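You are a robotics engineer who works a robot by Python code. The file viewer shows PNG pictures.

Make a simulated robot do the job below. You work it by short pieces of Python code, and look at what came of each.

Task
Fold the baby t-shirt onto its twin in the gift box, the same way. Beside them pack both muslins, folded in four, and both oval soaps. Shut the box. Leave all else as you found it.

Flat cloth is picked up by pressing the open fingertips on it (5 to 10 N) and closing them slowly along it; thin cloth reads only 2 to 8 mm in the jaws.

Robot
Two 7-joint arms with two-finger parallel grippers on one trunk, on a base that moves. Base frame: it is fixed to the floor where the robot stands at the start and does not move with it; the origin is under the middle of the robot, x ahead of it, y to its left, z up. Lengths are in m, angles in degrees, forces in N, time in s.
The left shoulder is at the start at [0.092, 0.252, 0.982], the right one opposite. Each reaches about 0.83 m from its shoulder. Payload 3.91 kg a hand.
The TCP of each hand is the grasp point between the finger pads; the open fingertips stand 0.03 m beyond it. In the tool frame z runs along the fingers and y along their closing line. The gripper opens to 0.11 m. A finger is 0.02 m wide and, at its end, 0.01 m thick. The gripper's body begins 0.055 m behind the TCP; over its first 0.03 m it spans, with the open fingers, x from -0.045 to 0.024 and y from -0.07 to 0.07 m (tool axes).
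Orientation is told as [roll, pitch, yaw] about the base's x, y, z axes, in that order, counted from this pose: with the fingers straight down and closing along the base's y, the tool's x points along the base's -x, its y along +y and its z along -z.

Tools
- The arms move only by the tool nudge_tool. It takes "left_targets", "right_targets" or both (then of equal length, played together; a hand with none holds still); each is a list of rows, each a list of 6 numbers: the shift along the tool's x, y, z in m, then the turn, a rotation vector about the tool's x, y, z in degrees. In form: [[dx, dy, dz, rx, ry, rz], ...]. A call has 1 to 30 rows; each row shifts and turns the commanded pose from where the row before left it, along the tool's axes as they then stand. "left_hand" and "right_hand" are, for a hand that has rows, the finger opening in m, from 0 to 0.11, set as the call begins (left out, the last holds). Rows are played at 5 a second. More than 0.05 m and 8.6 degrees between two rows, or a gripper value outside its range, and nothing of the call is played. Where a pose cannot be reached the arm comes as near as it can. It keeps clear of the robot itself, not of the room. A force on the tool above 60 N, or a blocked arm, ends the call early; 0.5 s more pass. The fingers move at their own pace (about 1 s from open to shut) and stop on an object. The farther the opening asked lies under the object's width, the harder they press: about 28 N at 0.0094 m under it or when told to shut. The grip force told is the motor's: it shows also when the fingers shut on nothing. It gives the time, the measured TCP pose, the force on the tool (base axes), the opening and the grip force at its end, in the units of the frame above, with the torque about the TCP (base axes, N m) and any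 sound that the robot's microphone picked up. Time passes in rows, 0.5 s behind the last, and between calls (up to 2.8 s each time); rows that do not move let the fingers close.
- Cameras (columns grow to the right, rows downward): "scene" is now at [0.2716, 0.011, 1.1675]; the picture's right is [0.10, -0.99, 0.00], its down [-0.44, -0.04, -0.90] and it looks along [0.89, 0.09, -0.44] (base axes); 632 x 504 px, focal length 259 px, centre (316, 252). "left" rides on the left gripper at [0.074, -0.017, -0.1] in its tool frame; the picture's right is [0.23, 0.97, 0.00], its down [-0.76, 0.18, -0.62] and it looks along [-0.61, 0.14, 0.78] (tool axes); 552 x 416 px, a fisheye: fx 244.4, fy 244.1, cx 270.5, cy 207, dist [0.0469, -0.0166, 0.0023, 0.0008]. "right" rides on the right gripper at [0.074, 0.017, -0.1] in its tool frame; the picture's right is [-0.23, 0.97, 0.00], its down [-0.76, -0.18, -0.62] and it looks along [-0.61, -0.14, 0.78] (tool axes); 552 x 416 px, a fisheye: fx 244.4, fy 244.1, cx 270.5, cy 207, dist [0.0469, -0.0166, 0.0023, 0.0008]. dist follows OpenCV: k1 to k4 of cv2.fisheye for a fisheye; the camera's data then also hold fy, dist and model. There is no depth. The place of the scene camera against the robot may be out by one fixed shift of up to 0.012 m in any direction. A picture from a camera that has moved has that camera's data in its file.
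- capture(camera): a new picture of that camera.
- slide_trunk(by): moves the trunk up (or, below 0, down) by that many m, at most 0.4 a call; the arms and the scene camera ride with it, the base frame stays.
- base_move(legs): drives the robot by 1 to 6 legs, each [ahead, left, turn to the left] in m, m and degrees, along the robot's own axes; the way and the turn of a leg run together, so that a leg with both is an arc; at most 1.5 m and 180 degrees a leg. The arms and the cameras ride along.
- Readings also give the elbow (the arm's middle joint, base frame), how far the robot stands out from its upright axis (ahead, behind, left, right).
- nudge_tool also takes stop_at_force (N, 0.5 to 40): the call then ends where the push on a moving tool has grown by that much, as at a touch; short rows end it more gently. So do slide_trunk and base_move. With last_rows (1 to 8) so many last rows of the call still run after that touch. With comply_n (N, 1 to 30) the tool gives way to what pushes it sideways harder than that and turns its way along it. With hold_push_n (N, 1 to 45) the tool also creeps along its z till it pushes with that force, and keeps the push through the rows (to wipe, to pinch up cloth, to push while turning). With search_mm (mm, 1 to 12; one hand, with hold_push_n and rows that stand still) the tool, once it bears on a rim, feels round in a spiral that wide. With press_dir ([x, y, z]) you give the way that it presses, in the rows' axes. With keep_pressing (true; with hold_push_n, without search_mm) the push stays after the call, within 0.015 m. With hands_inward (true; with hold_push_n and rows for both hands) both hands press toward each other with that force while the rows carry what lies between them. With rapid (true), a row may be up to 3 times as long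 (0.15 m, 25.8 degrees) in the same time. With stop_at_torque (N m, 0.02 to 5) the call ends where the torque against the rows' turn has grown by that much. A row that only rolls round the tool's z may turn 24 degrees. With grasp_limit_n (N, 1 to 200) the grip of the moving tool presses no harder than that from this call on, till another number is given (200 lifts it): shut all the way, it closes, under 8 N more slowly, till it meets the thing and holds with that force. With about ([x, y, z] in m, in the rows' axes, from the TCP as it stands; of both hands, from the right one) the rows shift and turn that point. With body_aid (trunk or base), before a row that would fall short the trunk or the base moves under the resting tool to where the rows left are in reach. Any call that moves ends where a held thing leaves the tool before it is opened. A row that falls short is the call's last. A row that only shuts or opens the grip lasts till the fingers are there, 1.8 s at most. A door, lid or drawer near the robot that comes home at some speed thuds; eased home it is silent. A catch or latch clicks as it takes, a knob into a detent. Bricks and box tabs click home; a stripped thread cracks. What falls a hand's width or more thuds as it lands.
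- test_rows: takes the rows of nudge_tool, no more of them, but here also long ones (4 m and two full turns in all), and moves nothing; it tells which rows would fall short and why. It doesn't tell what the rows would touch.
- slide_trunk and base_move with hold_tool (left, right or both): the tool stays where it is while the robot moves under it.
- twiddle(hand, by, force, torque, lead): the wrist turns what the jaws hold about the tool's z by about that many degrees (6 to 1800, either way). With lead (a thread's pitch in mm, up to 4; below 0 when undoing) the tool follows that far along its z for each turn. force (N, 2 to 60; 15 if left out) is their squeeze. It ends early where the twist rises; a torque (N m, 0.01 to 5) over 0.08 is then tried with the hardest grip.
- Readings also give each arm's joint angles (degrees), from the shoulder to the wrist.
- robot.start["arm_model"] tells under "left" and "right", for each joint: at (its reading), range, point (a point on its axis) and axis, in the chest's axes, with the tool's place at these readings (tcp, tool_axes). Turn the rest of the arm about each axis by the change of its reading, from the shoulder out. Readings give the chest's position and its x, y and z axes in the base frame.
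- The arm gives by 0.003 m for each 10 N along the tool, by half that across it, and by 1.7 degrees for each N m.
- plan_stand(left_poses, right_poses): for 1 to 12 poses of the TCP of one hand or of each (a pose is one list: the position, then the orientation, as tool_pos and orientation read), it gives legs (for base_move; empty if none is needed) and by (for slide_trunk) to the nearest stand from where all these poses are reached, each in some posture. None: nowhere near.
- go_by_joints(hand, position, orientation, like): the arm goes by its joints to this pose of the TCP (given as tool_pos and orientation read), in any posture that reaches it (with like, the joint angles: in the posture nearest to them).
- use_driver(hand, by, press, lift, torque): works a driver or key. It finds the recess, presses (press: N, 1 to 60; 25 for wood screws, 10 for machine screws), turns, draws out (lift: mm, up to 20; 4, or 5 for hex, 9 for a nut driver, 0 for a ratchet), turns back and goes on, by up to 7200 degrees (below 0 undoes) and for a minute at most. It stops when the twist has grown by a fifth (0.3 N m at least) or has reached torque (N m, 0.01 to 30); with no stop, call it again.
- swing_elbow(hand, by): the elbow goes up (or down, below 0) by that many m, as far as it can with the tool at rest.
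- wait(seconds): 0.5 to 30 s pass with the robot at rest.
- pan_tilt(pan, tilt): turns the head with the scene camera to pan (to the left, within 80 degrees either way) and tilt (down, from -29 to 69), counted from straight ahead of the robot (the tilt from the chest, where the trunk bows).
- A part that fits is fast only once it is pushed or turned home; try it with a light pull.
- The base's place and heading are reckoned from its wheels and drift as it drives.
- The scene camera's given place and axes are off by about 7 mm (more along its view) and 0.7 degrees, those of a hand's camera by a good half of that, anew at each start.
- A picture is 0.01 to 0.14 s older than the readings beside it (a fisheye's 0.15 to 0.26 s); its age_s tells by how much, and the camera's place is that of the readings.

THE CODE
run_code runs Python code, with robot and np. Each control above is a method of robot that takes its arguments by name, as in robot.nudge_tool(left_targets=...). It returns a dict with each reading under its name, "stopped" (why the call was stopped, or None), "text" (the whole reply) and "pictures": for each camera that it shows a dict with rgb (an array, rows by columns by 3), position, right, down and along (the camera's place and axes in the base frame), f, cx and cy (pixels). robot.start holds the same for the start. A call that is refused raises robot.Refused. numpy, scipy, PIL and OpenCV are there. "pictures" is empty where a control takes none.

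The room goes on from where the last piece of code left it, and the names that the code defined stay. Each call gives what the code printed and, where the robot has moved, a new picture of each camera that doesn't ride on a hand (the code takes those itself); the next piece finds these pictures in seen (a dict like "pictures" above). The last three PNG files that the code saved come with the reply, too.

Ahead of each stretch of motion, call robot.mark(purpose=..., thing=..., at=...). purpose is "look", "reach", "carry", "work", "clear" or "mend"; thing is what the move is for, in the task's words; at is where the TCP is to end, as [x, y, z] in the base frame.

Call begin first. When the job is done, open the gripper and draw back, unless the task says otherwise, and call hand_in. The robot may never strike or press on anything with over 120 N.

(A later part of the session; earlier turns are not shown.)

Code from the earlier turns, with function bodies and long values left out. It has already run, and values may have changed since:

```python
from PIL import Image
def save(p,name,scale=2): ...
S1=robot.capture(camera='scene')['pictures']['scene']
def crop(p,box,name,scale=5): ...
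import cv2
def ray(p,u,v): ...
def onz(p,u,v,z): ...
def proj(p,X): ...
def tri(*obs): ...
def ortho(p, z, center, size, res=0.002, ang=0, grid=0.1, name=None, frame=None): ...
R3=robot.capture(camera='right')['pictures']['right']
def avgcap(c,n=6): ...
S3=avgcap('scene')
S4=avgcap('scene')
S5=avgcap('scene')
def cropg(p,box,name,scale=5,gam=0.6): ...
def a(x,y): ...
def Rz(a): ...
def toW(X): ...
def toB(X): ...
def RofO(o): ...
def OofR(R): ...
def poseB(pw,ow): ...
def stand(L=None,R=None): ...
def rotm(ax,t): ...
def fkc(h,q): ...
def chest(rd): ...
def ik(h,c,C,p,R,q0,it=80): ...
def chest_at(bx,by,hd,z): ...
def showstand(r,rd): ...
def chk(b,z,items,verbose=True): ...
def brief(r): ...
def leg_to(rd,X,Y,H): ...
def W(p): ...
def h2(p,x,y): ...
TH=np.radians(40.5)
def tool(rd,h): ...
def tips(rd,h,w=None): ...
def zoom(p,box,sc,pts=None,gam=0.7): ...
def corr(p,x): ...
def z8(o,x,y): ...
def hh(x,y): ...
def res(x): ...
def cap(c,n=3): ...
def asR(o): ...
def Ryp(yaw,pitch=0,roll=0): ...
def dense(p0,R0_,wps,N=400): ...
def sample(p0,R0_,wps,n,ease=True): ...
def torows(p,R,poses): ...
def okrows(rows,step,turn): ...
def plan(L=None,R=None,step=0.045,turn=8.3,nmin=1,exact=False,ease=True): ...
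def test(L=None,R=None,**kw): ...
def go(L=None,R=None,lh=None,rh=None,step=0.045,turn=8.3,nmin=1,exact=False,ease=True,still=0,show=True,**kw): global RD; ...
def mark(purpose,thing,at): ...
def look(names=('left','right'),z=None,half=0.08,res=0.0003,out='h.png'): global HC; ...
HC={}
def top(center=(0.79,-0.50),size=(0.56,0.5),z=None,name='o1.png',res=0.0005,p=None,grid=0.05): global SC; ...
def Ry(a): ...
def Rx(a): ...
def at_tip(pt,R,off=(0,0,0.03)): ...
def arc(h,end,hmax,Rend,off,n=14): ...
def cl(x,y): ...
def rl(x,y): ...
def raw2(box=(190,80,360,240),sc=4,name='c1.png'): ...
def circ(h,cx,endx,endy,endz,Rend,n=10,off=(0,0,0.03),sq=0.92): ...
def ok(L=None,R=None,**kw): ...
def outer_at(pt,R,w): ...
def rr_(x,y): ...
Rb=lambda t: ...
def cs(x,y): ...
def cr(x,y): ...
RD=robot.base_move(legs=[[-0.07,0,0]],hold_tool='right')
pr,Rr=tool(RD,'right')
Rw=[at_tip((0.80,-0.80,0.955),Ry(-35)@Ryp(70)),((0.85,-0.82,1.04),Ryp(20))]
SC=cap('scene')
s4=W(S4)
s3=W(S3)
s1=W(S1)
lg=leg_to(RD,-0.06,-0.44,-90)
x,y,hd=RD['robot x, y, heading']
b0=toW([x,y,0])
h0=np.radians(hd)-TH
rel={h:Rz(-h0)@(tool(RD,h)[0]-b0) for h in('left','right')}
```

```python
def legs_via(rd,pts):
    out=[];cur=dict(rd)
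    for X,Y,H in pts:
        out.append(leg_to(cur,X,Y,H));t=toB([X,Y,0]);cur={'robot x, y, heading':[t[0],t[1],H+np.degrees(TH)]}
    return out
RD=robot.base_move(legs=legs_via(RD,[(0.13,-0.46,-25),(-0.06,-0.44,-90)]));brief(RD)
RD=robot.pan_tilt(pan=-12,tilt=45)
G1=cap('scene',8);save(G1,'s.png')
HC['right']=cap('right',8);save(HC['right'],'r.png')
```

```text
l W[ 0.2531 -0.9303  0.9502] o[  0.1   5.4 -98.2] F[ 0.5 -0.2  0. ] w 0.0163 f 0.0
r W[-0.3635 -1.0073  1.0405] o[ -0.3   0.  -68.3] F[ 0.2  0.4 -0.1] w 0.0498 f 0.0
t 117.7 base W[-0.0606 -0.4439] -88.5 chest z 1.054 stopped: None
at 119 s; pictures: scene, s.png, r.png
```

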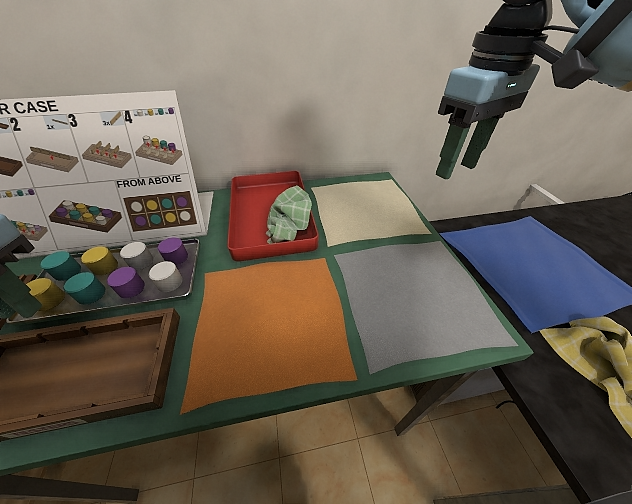

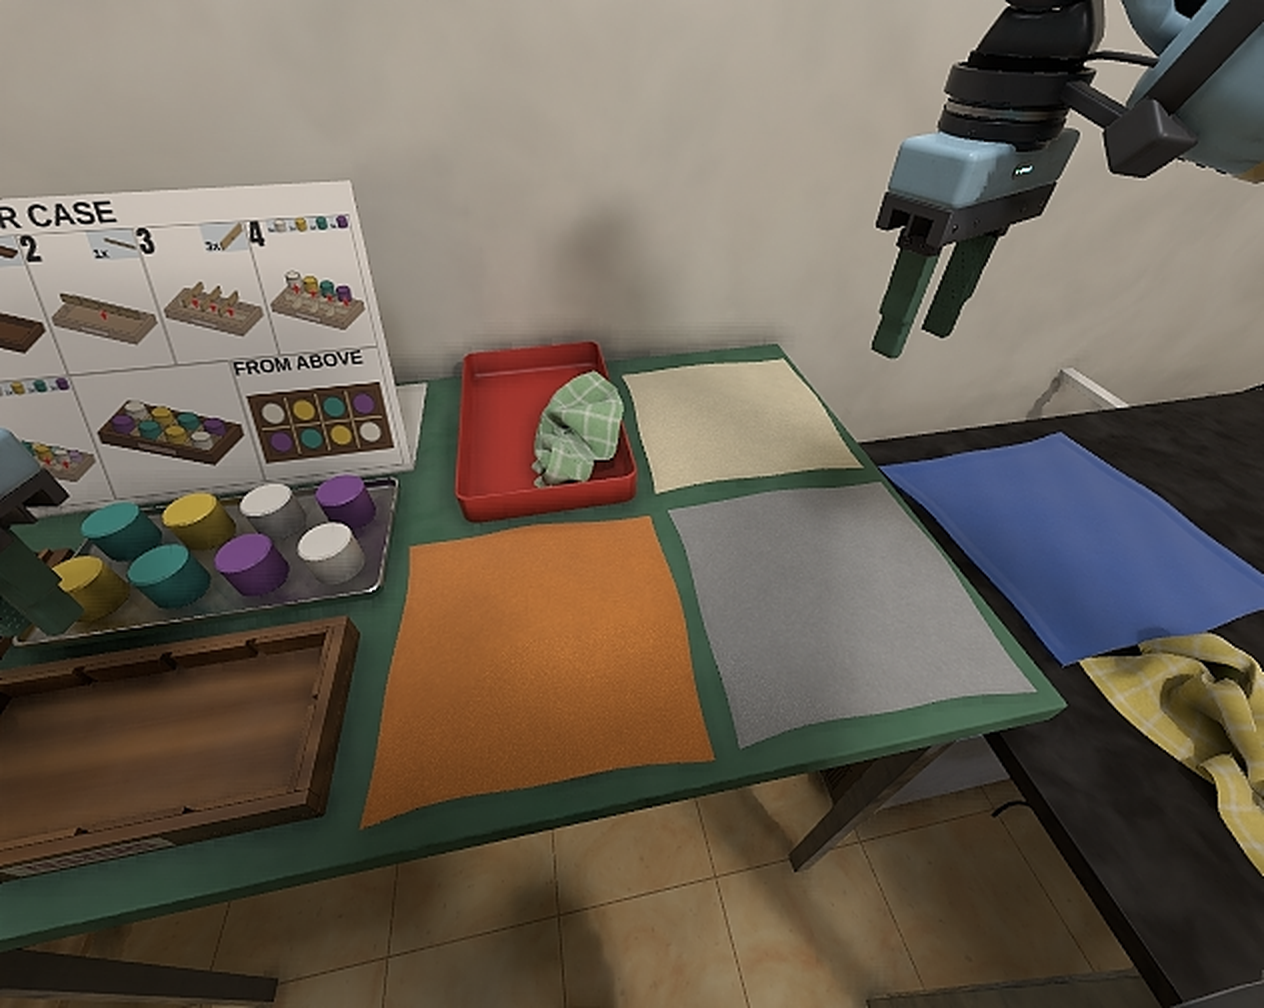

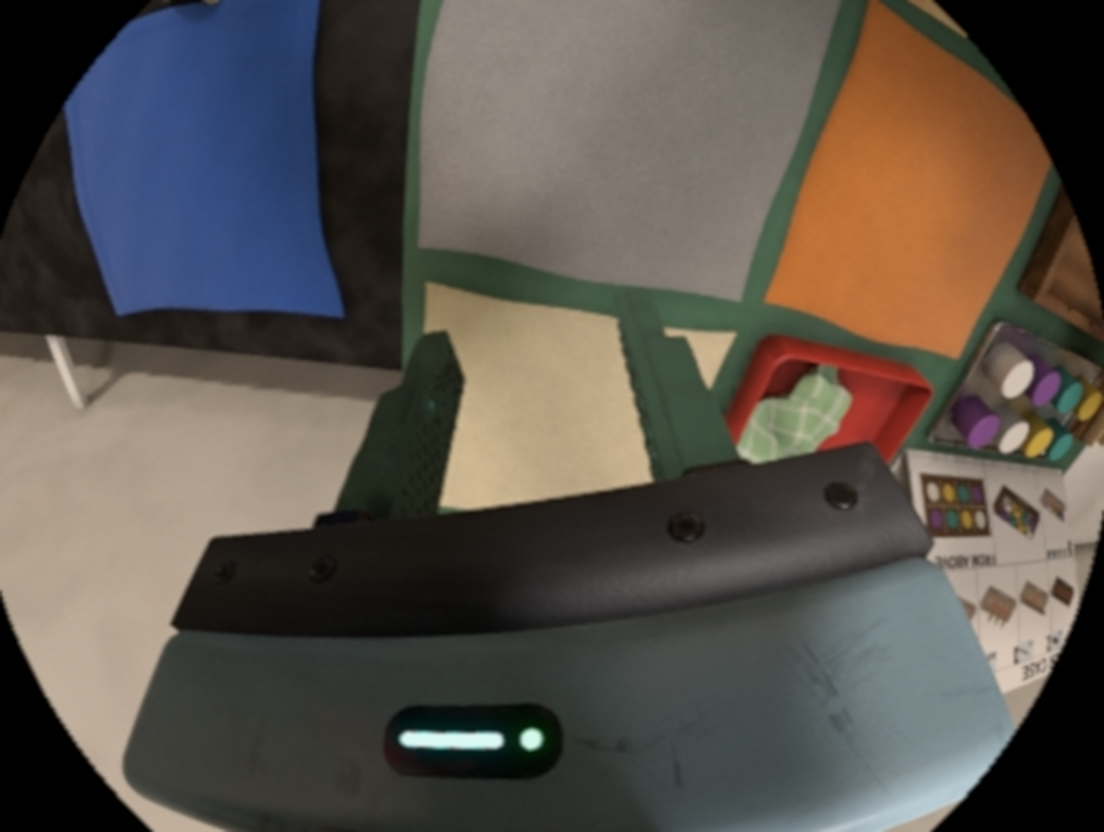

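```python
Image.fromarray(zoom(G1,(170,160,632,430),2.8,gam=0.9)).save('c1.png')
RD=robot.pan_tilt(pan=-78,tilt=30)
G2=cap('scene',6);save(G2,'s.png')
```

```text
at 121 s; pictures: scene, c1.png, s.png
```

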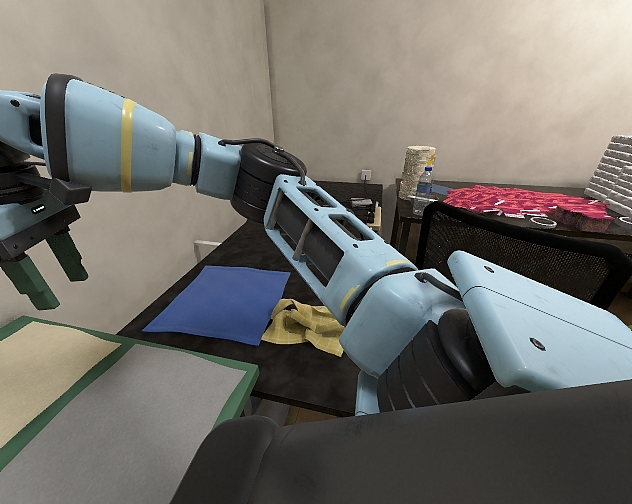

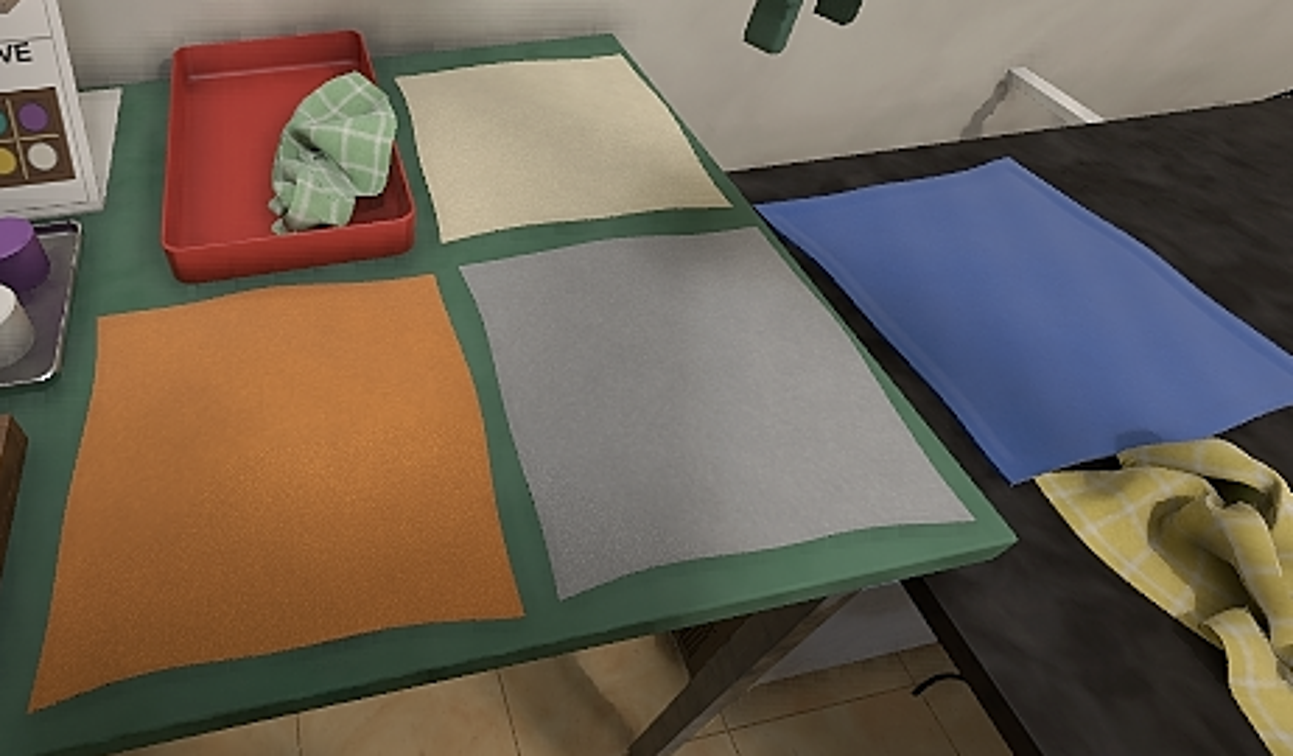

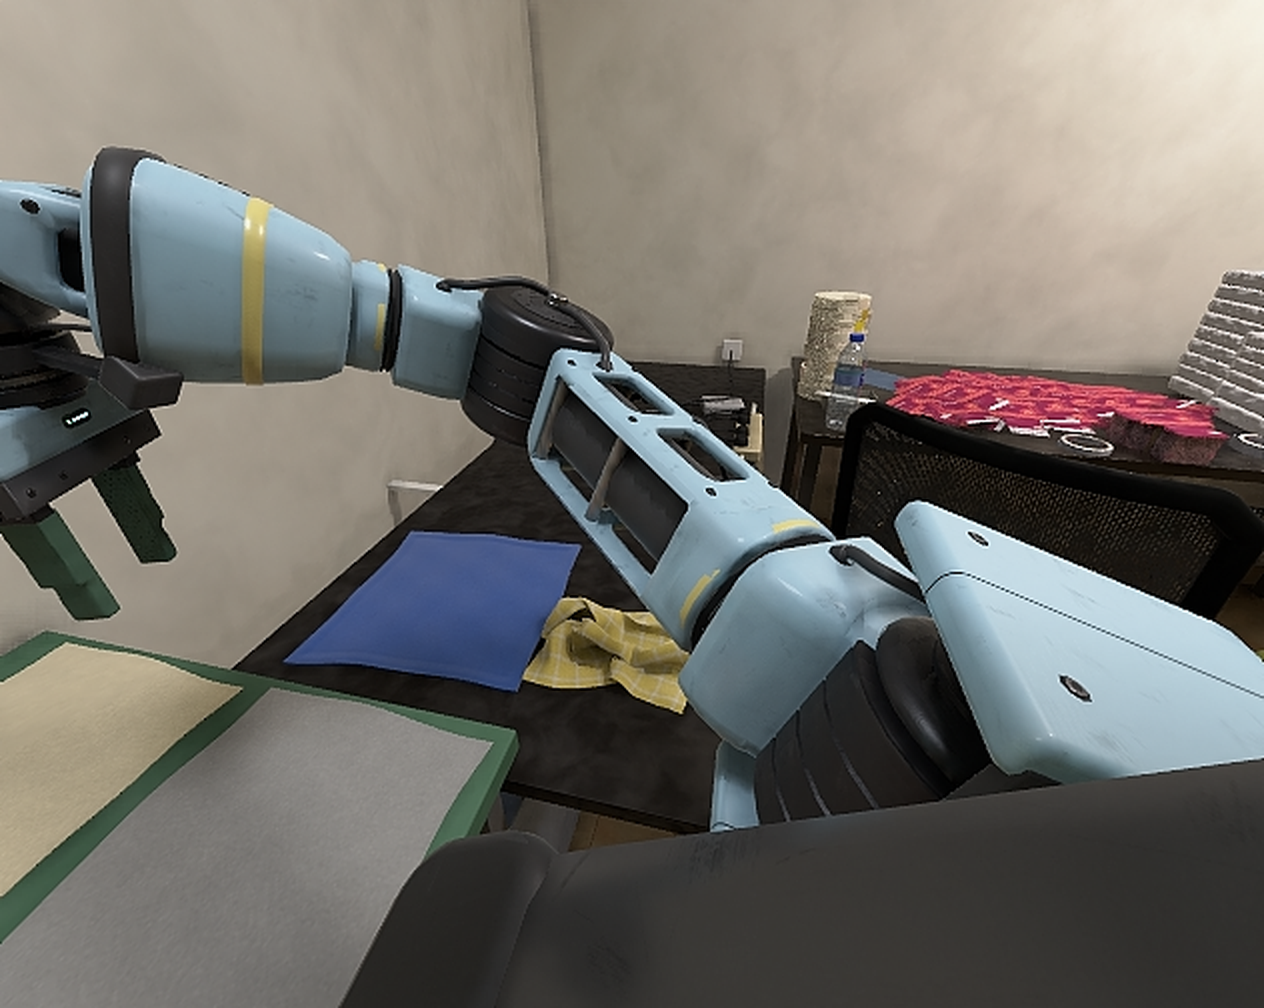

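```python
RD=robot.pan_tilt(pan=78,tilt=35)
G3=cap('scene',8);Image.fromarray(zoom(G3,(0,0,632,504),2,gam=0.65)).save('s.png')
HC['left']=cap('left',6);Image.fromarray(zoom(HC['left'],(0,0,552,416),2,gam=0.65)).save('l.png')
```

```text
at 123 s; pictures: scene, s.png, l.png
```

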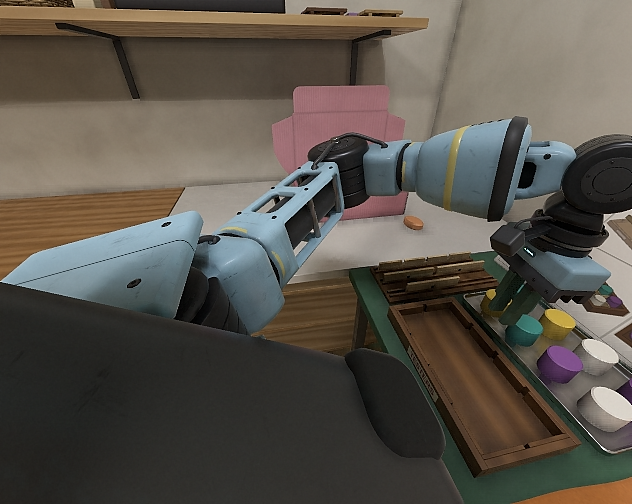

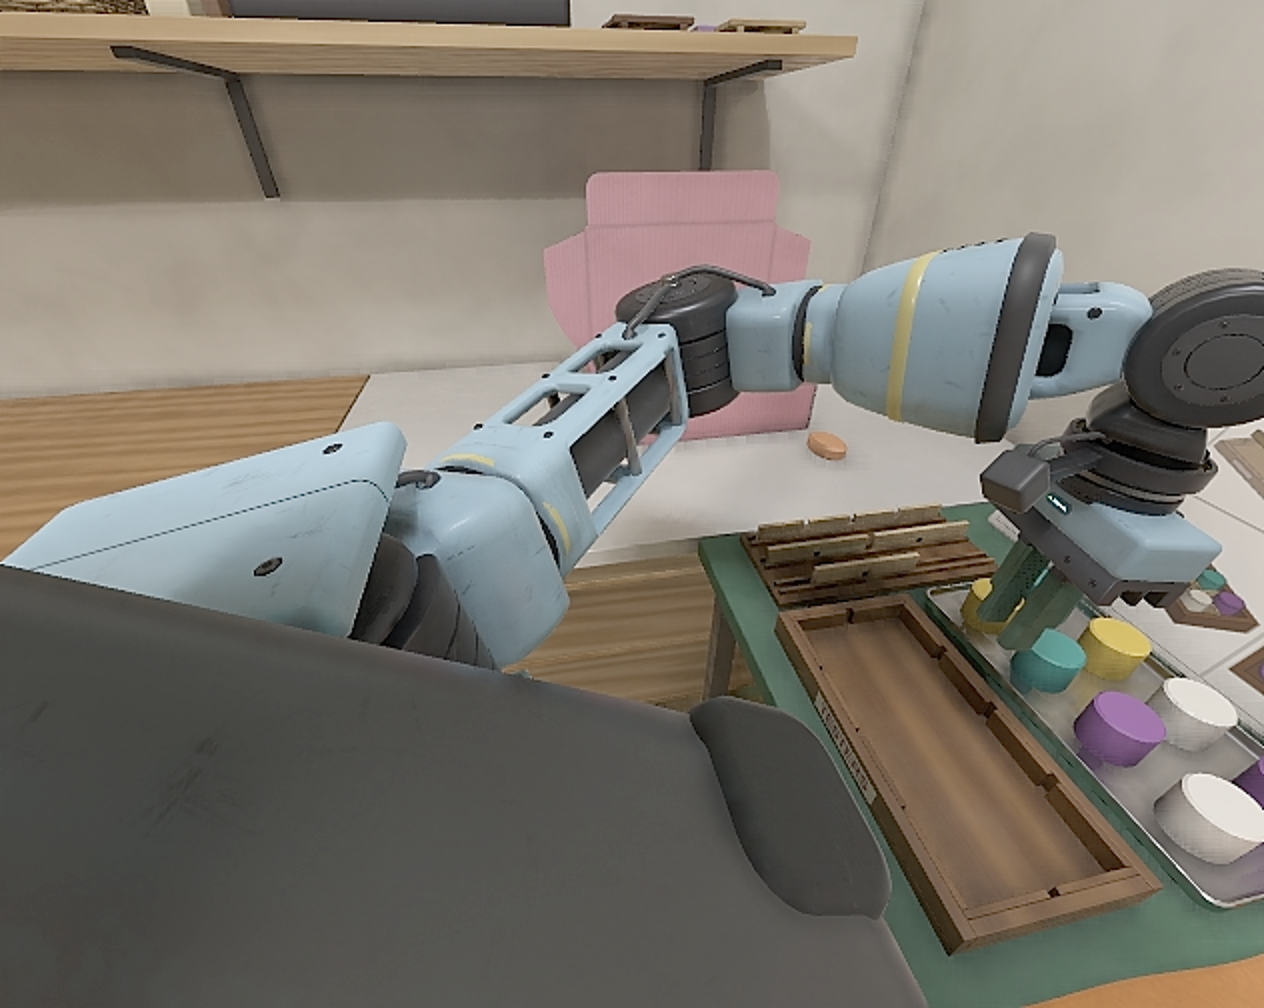

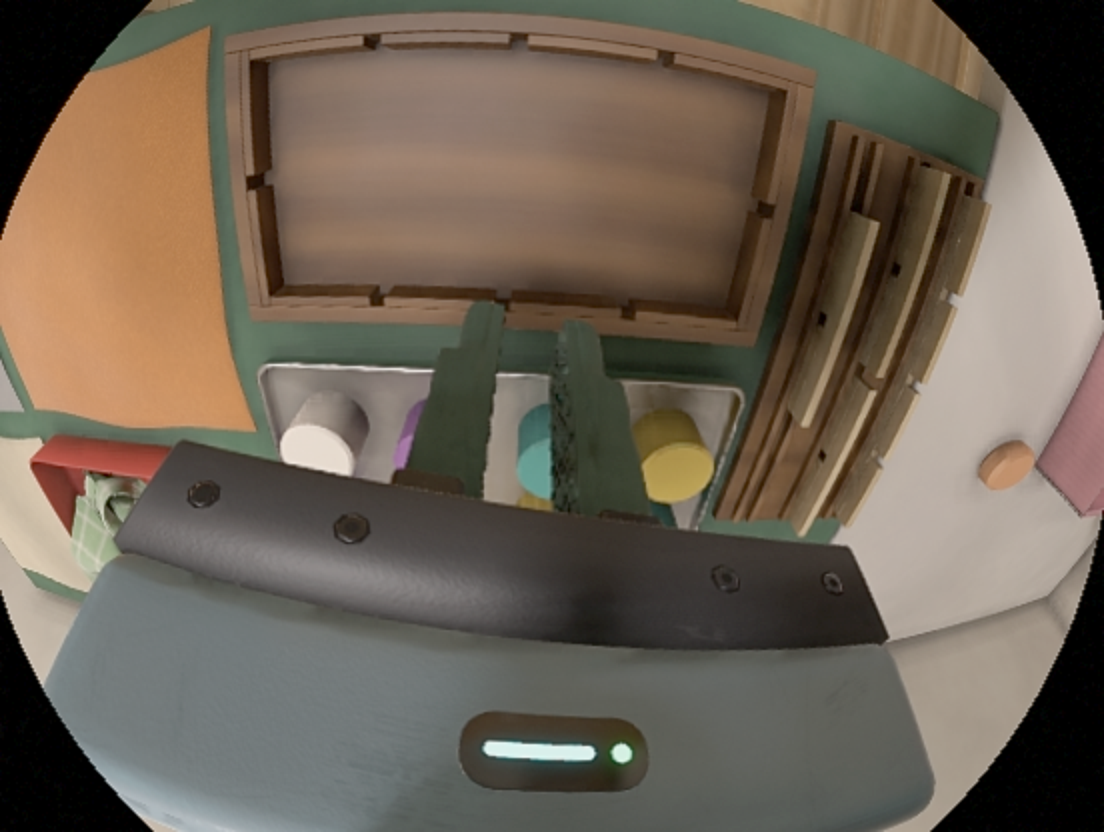

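```python
Image.fromarray(np.vstack([zoom(G3,(0,0,320,60),4,gam=0.7),zoom(S3,(0,60,320,160),4,gam=0.7),zoom(S5,(250,120,570,200),4,gam=0.7)])).save('c1.png')
def enh(p,box,sc=8,k=4):
    a=p['rgb'][box[1]:box[3],box[0]:box[2]].astype(float).mean(2);a=a/cv2.GaussianBlur(a,(0,0),6)
    a=np.clip(128+(a-1)*128*k*2,0,255).astype(np.uint8);return cv2.resize(a,None,fx=sc,fy=sc,interpolation=cv2.INTER_CUBIC)
Image.fromarray(np.hstack([enh(G1,(225,300,275,350),6),enh(G1,(385,290,435,340),6),enh(G1,(340,185,390,235),6),enh(G1,(510,245,560,295),6)])).save('c2.png')
for nm,pts,z in [('blue',[(880,467),(1061,433),(1290,590),(1064,666)],0.74)]:
    print(nm,[onz(G1,*hh(*p),z) for p in pts])
print(tri((G1,*hh(1061,433)),(HC['right'],*hh(118,315)),(G2,*hh(411,532))),tri((G1,*hh(880,467)),(HC['right'],*hh(344,317)),(G2,*hh(285,662))),tri((G1,*hh(1064,666)),(G2,*hh(518,690))))
```

```text
blue [array([-0.5024, -1.1413,  0.74  ]), array([-0.799 , -1.1603,  0.74  ]), array([-0.8314, -0.8719,  0.74  ]), array([-0.5262, -0.8401,  0.74  ])]
(array([-0.8541, -1.2017,  0.7073]), [0.0054, 0.0077, 0.008]) (array([-0.5435, -1.1904,  0.6937]), [0.0032, 0.0052, 0.008]) (array([-0.5359, -0.8446,  0.7319]), [0.0019, 0.0019])
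at 123 s; pictures: c1.png, c2.png
```

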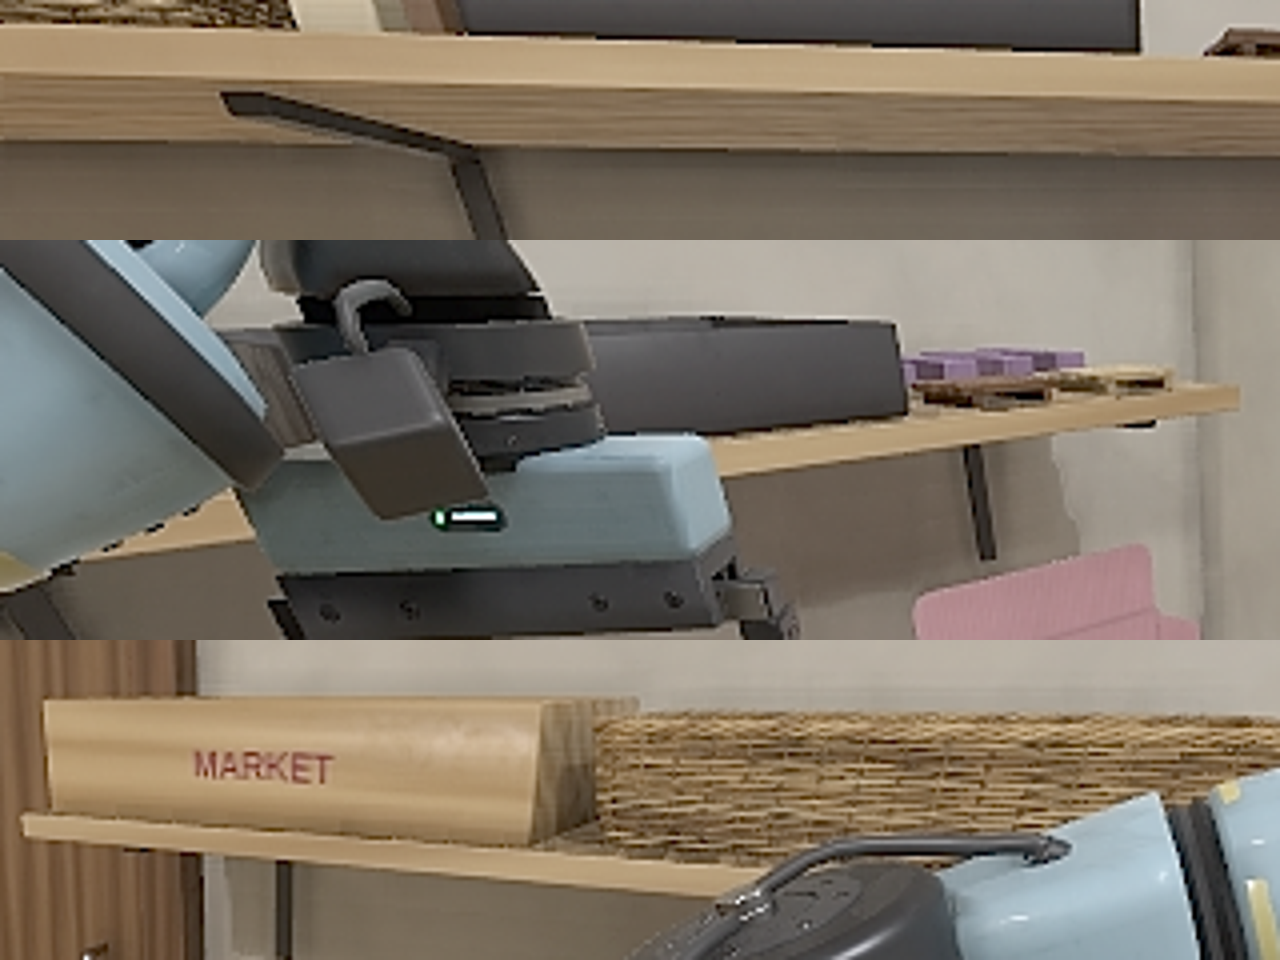

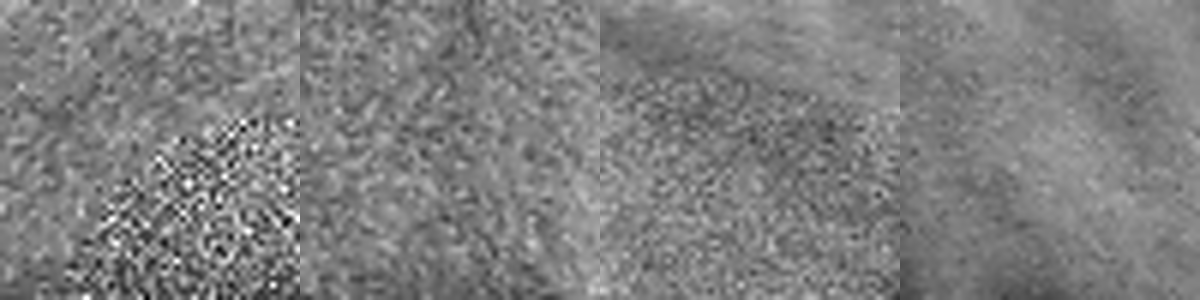

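```python
print('chair corner',tri((G2,437,202),(W(S4),512,234)))
mark("look","muslins",(0.1,0.6,0.95))
RD=robot.base_move(legs=legs_via(RD,[(-0.15,0.15,10)]));brief(RD)
RD=robot.pan_tilt(pan=0,tilt=35)
G4=cap('scene',8);Image.fromarray(zoom(G4,(0,0,632,504),2,gam=0.7)).save('s.png')
```

```text
chair corner (array([-0.9881, -0.433 ,  0.9648]), [0.0011, 0.0011])
l W[0.2876 0.5325 0.9503] o[ 0.2  5.4 -0.8] F[0.2 0.4 0. ] w 0.0163 f 0.1
r W[ 0.4443 -0.0689  1.0401] o[-0.3  0.  29.2] F[-0.6  0.4 -0.3] w 0.0498 f 0.1
t 128.1 base W[-0.1553  0.1592] 9.1 chest z 1.054 stopped: None
cut short: leg 1
at 130 s; pictures: scene, s.png
```

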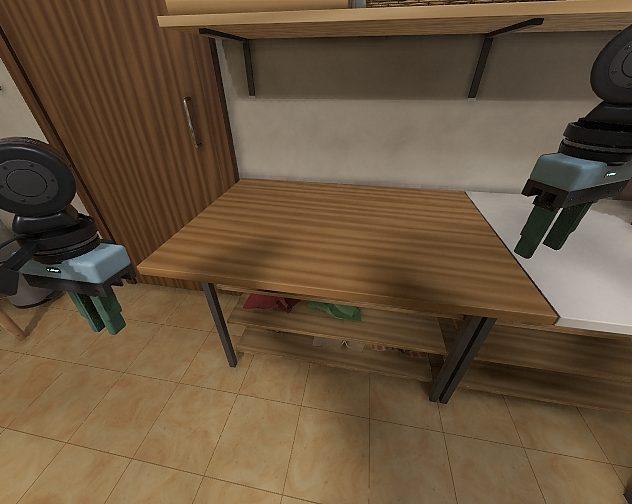

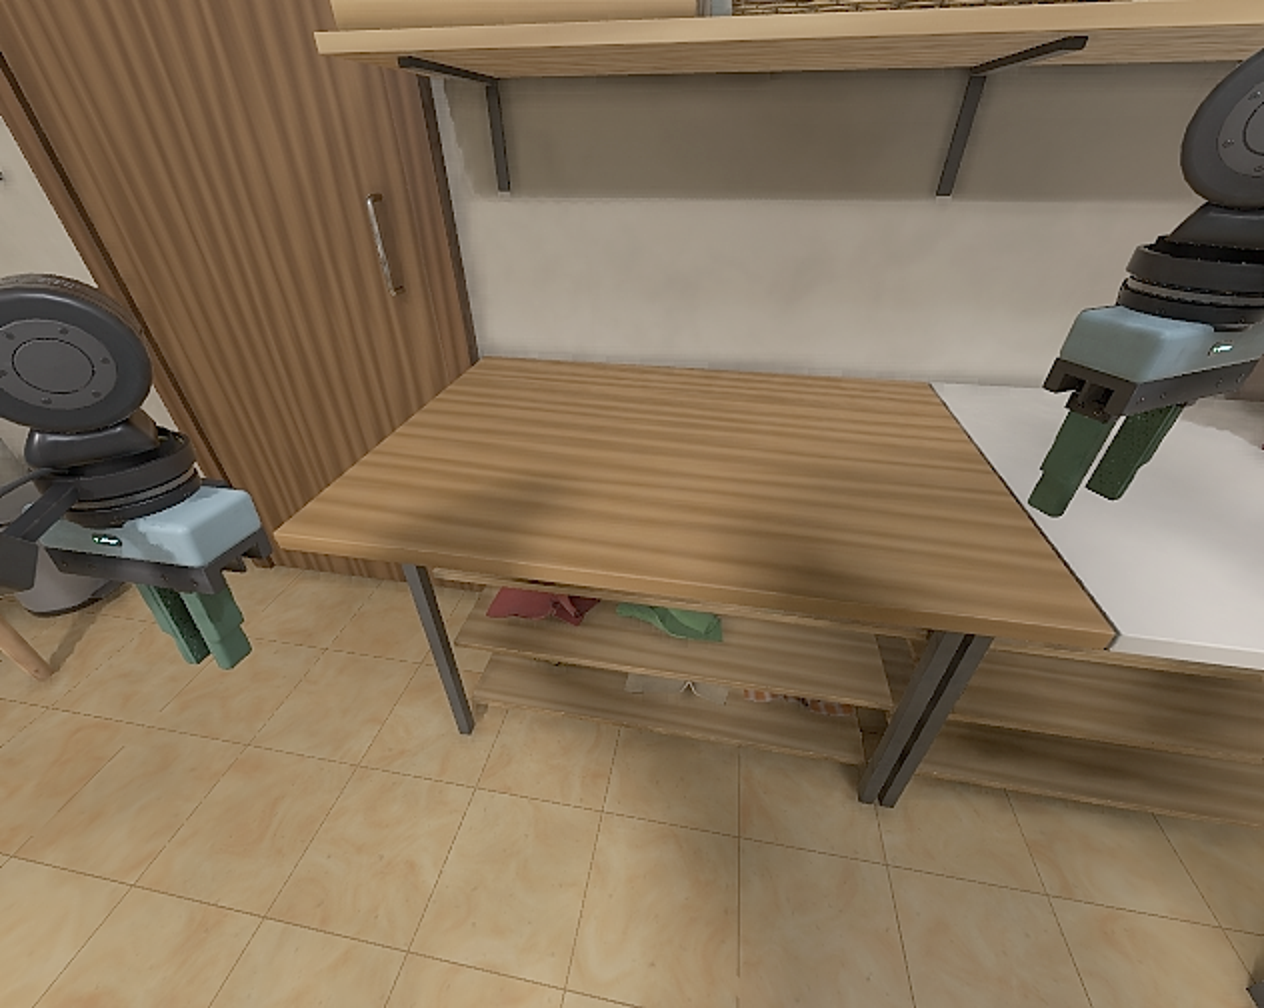

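```python
print(RD['text'][-300:])
Image.fromarray(zoom(G4,(200,270,632,420),3,gam=0.6)).save('c1.png')
RD=robot.pan_tilt(pan=80,tilt=18)
G5=cap('scene',6);Image.fromarray(zoom(G5,(0,0,632,504),2,gam=0.8)).save('s.png')
```

```text
-0.0519, 1.127]
trunk travel left (down, up): [-0.304, 0.21]
robot x, y, heading: [-0.2218, 0.0202, 49.6]
stands out: [0.61, 0.32, 0.58, 0.54]
chest position: [-0.1785, 0.0673, 1.054]
chest axes: [[0.542, 0.6353, -0.5501], [-0.7608, 0.649, 0.0], [0.3571, 0.4185, 0.8351]]
head pan, tilt: [-0.1, 35.0]
at 132 s; pictures: scene, c1.png, s.png
```

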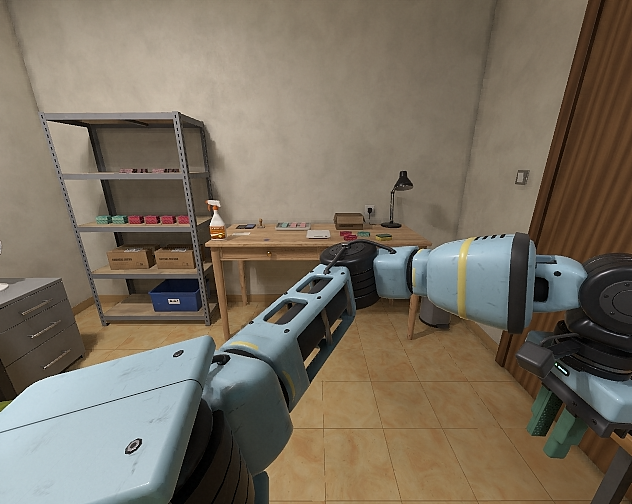

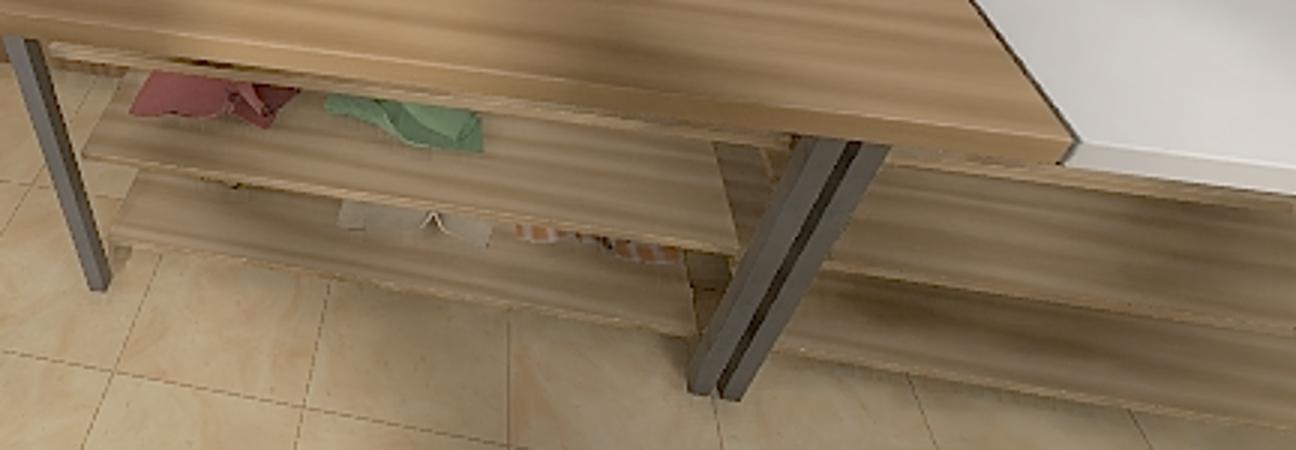

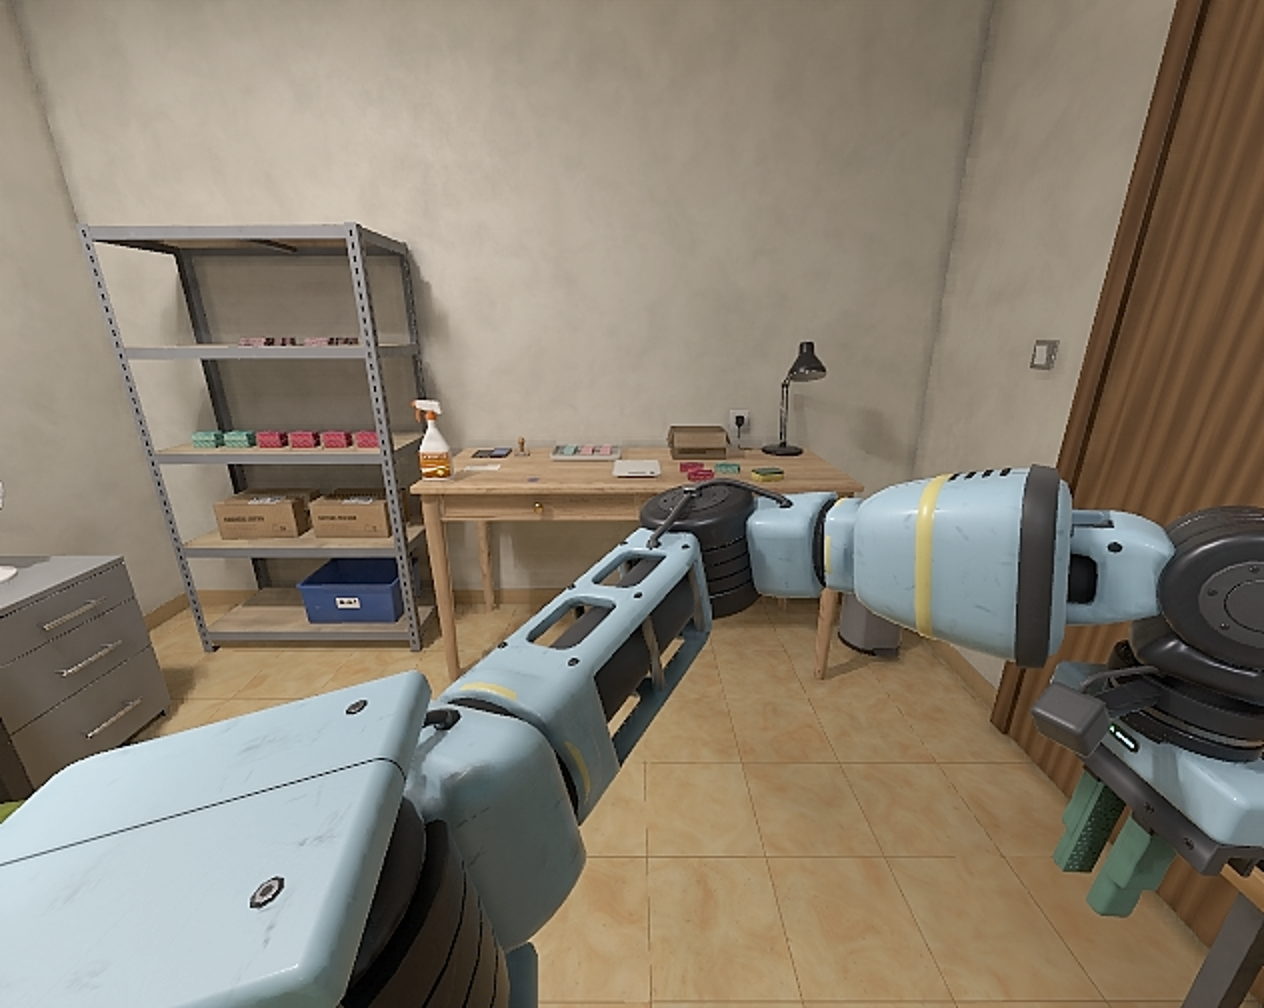

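```python
print([onz(G5,8,403,z) for z in(0.45,0.6,0.75)])
mark("look","muslins",(0.25,-0.28,0.80))
RD=robot.base_move(legs=legs_via(RD,[(-0.22,0.05,-8)]));brief(RD)
RD=robot.slide_trunk(by=-0.22);brief(RD)
RD=robot.pan_tilt(pan=0,tilt=15)
G6=cap('scene',8);Image.fromarray(zoom(G6,(0,0,632,504),2,gam=0.6)).save('s.png');print(G6['position'],RD['stands out'])
```

```text
[array([-1.1151,  1.0237,  0.45  ]), array([-0.9089,  0.8862,  0.6   ]), array([-0.7028,  0.7487,  0.75  ])]
l W[0.3117 0.2787 0.9505] o[  0.2   5.4 -17.7] F[0.1 0.2 0. ] w 0.0163 f 0.1
r W[ 0.2868 -0.3424  1.0404] o[-0.2  0.  12.3] F[-0.7  0.4  0. ] w 0.0498 f 0.1
t 133.9 base W[-0.2162  0.0508] -7.9 chest z 1.054 stopped: None
l W[0.312  0.279  0.7313] o[  0.2   5.2 -17.9] F[-0.1  0.1  0.2] w 0.0163 f 0.0
r W[ 0.2864 -0.3418  0.8215] o[-0.2 -0.2 12.3] F[ 0.2  0.6 -0.3] w 0.0498 f 0.1
t 137.2 base W[-0.2164  0.0506] -7.9 chest z 0.828 stopped: None
[0.1085 0.0018 1.0136] [0.61, 0.32, 0.6, 0.58]
at 139 s; pictures: scene, s.png
```

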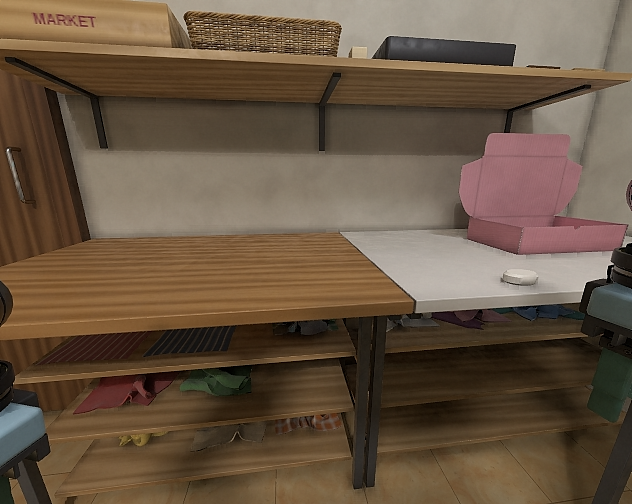

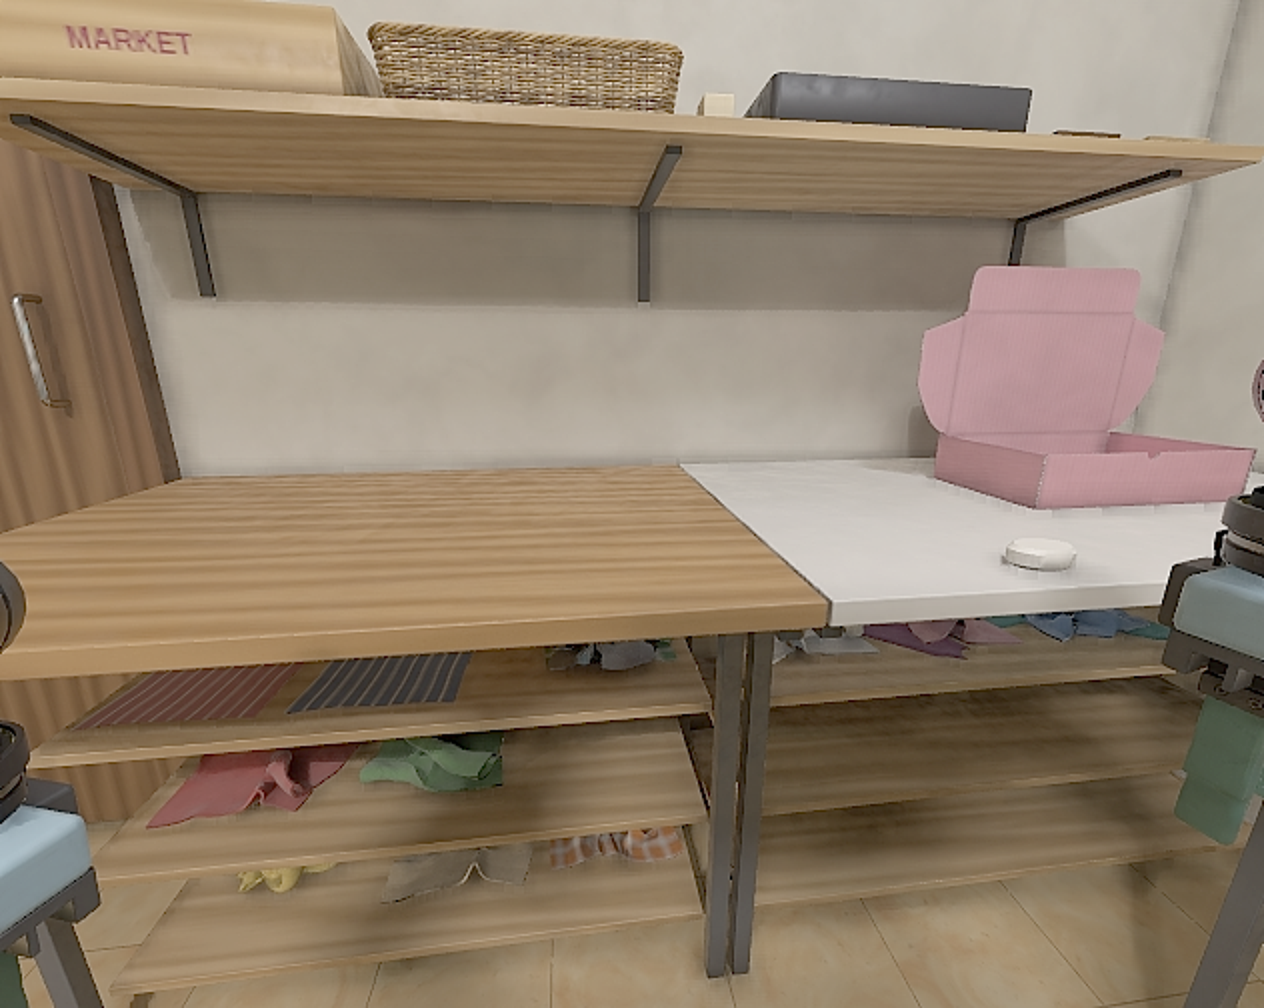

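```python
Image.fromarray(np.vstack([zoom(G6,(0,305,360,400),3.6,gam=0.5),zoom(G6,(272,285,632,380),3.6,gam=0.5)])).save('c1.png')
print('table corner',onz(G6,*hh(829,602),0.803),onz(G6,*hh(679,464),0.803),'soap',onz(G6,*hh(1040,548),0.825))
print('leg foot',onz(G6,*hh(716,976),0),onz(G6,*hh(740,973),0))
def onx(p,u,v,x):
    o,d=ray(p,u,v);return o+d*(x-o[0])/d[0]
print('top board R corner',tri((G6,*hh(712,706)),(G4,200+713/3,270+142/3)))
print('mid board R corner',tri((G6,*hh(703,812)),(G4,200+738/3,270+247/3)))
print('mid board L corner',tri((G6,*hh(88,868)),(G4,200+83/3,270+153/3)))
print('low board R corner',tri((G6,*hh(703,911)),(G4,200+693/3,270+330/3)))
print('red crumple corner',tri((G6,*hh(147,827)),(G4,200+128/3,270+114/3)))
for X in(0.74,0.76,0.78): print(X,onx(G6,*hh(400,727),X),onx(G6,*hh(30,762),X))
```

```text
table corner [ 0.5125 -0.2335  0.803 ] [ 1.1933 -0.2482  0.803 ] soap [ 0.5573 -0.4898  0.825 ]
leg foot [ 0.7285 -0.2223  0.    ] [ 0.7271 -0.2645  0.    ]
top board R corner (array([ 0.8645, -0.2086,  0.4157]), [0.0362, 0.0362])
mid board R corner (array([ 0.7358, -0.1917,  0.347 ]), [0.0021, 0.0021])
mid board L corner (array([0.7852, 0.7041, 0.3164]), [0.007, 0.007])
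low board R corner (array([ 0.7778, -0.2102,  0.0832]), [0.0002, 0.0002])
red crumple corner (array([0.854 , 0.6665, 0.3218]), [0.0012, 0.0012])
0.74 [0.74   0.2335 0.5436] [0.74   0.6699 0.5425]
0.76 [0.76   0.2408 0.5287] [0.76   0.691  0.5275]
0.78 [0.78   0.2481 0.5139] [0.78   0.7122 0.5126]
at 139 s; pictures: c1.png
```

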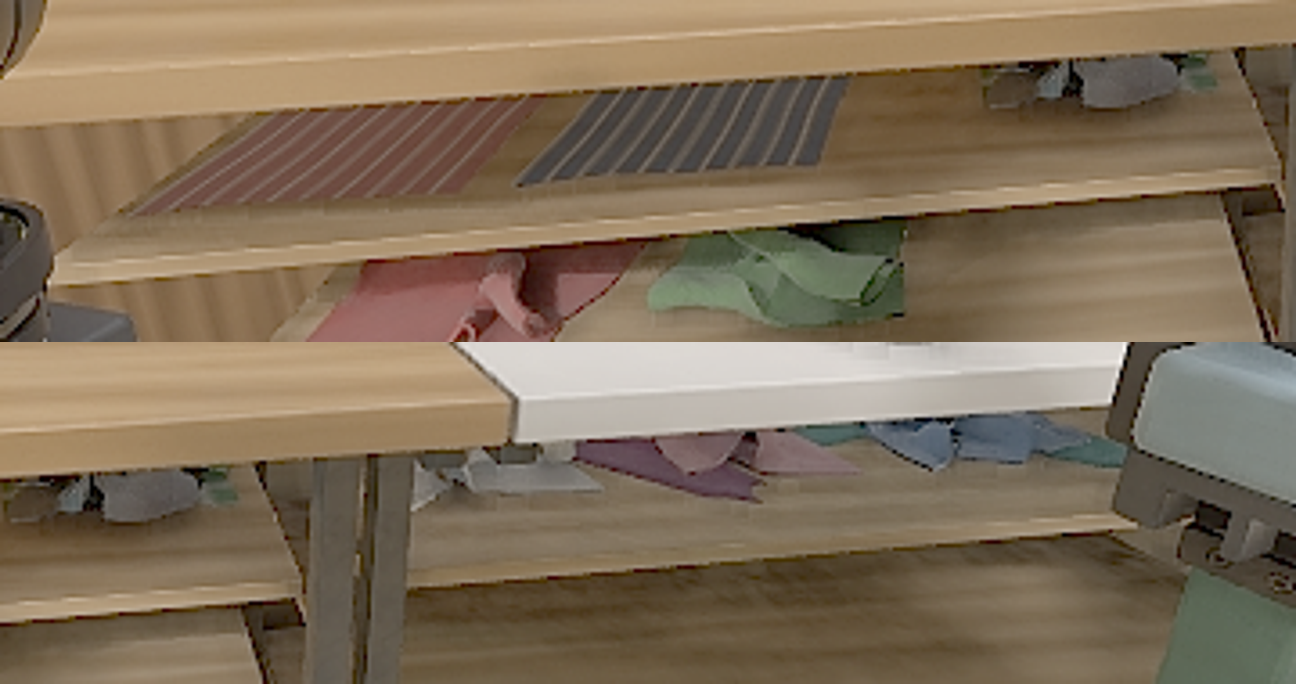

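```python
q=dict(G6);q['rgb']=(255*(G6['rgb']/255.)**0.5).astype(np.uint8)
ortho(q,0.54,(0.95,-0.1),(1.8,0.6),res=0.0013,name='o1.png');
```

```text
at 139 s; pictures: o1.png
```

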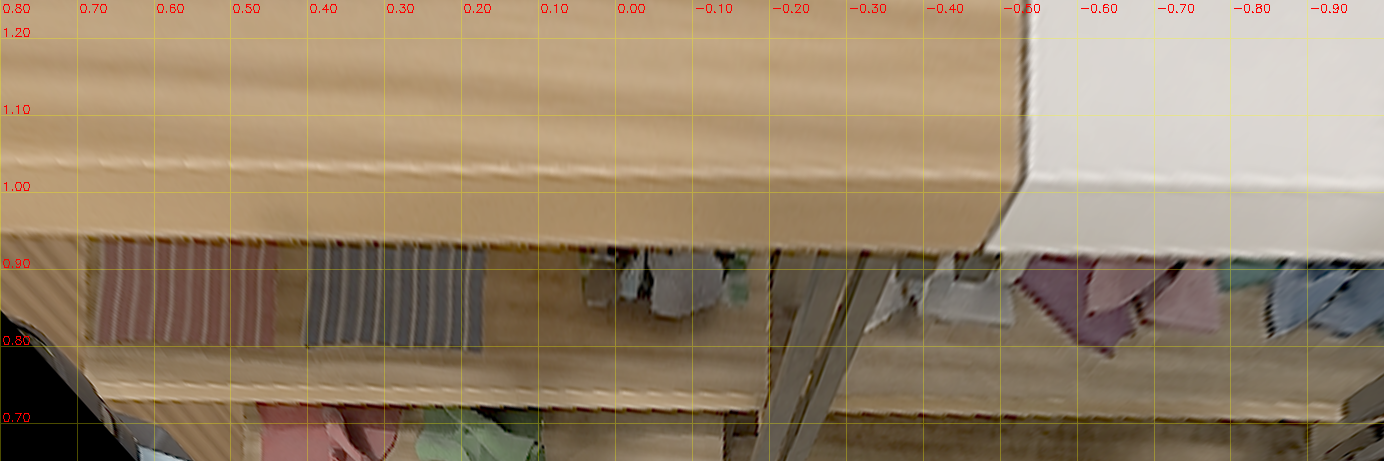

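```python
def chestW(rd):
    c,C=chest(rd);return toW(c),Rz(-TH)@C
def baseW(rd):
    x,y,hd=rd['robot x, y, heading'];return toW([x,y,0]),hd-np.degrees(TH)
c,C=chestW(RD);b,hd=baseW(RD);print(Rz(-np.radians(hd))@(c-b),np.degrees(np.arcsin(-C[2,0])),RD['trunk travel left (down, up)'],RD['left_joint angles'],RD['right_joint angles'])
print(toW(RD['left_elbow']),toW(RD['right_elbow']))
```

```text
[ 0.12   -0.0037  0.8275] 45.692392937908615 [-0.084, 0.43] [128.7, 58.6, -61.9, 115.5, 100.7, -115.2, 49.0] [149.6, 53.4, -74.4, 97.8, 102.7, -115.1, 28.1]
[0.1828 0.5186 0.804 ] [ 0.0584 -0.4982  0.8742]
at 139 s; pictures: none, as the robot has not moved
```

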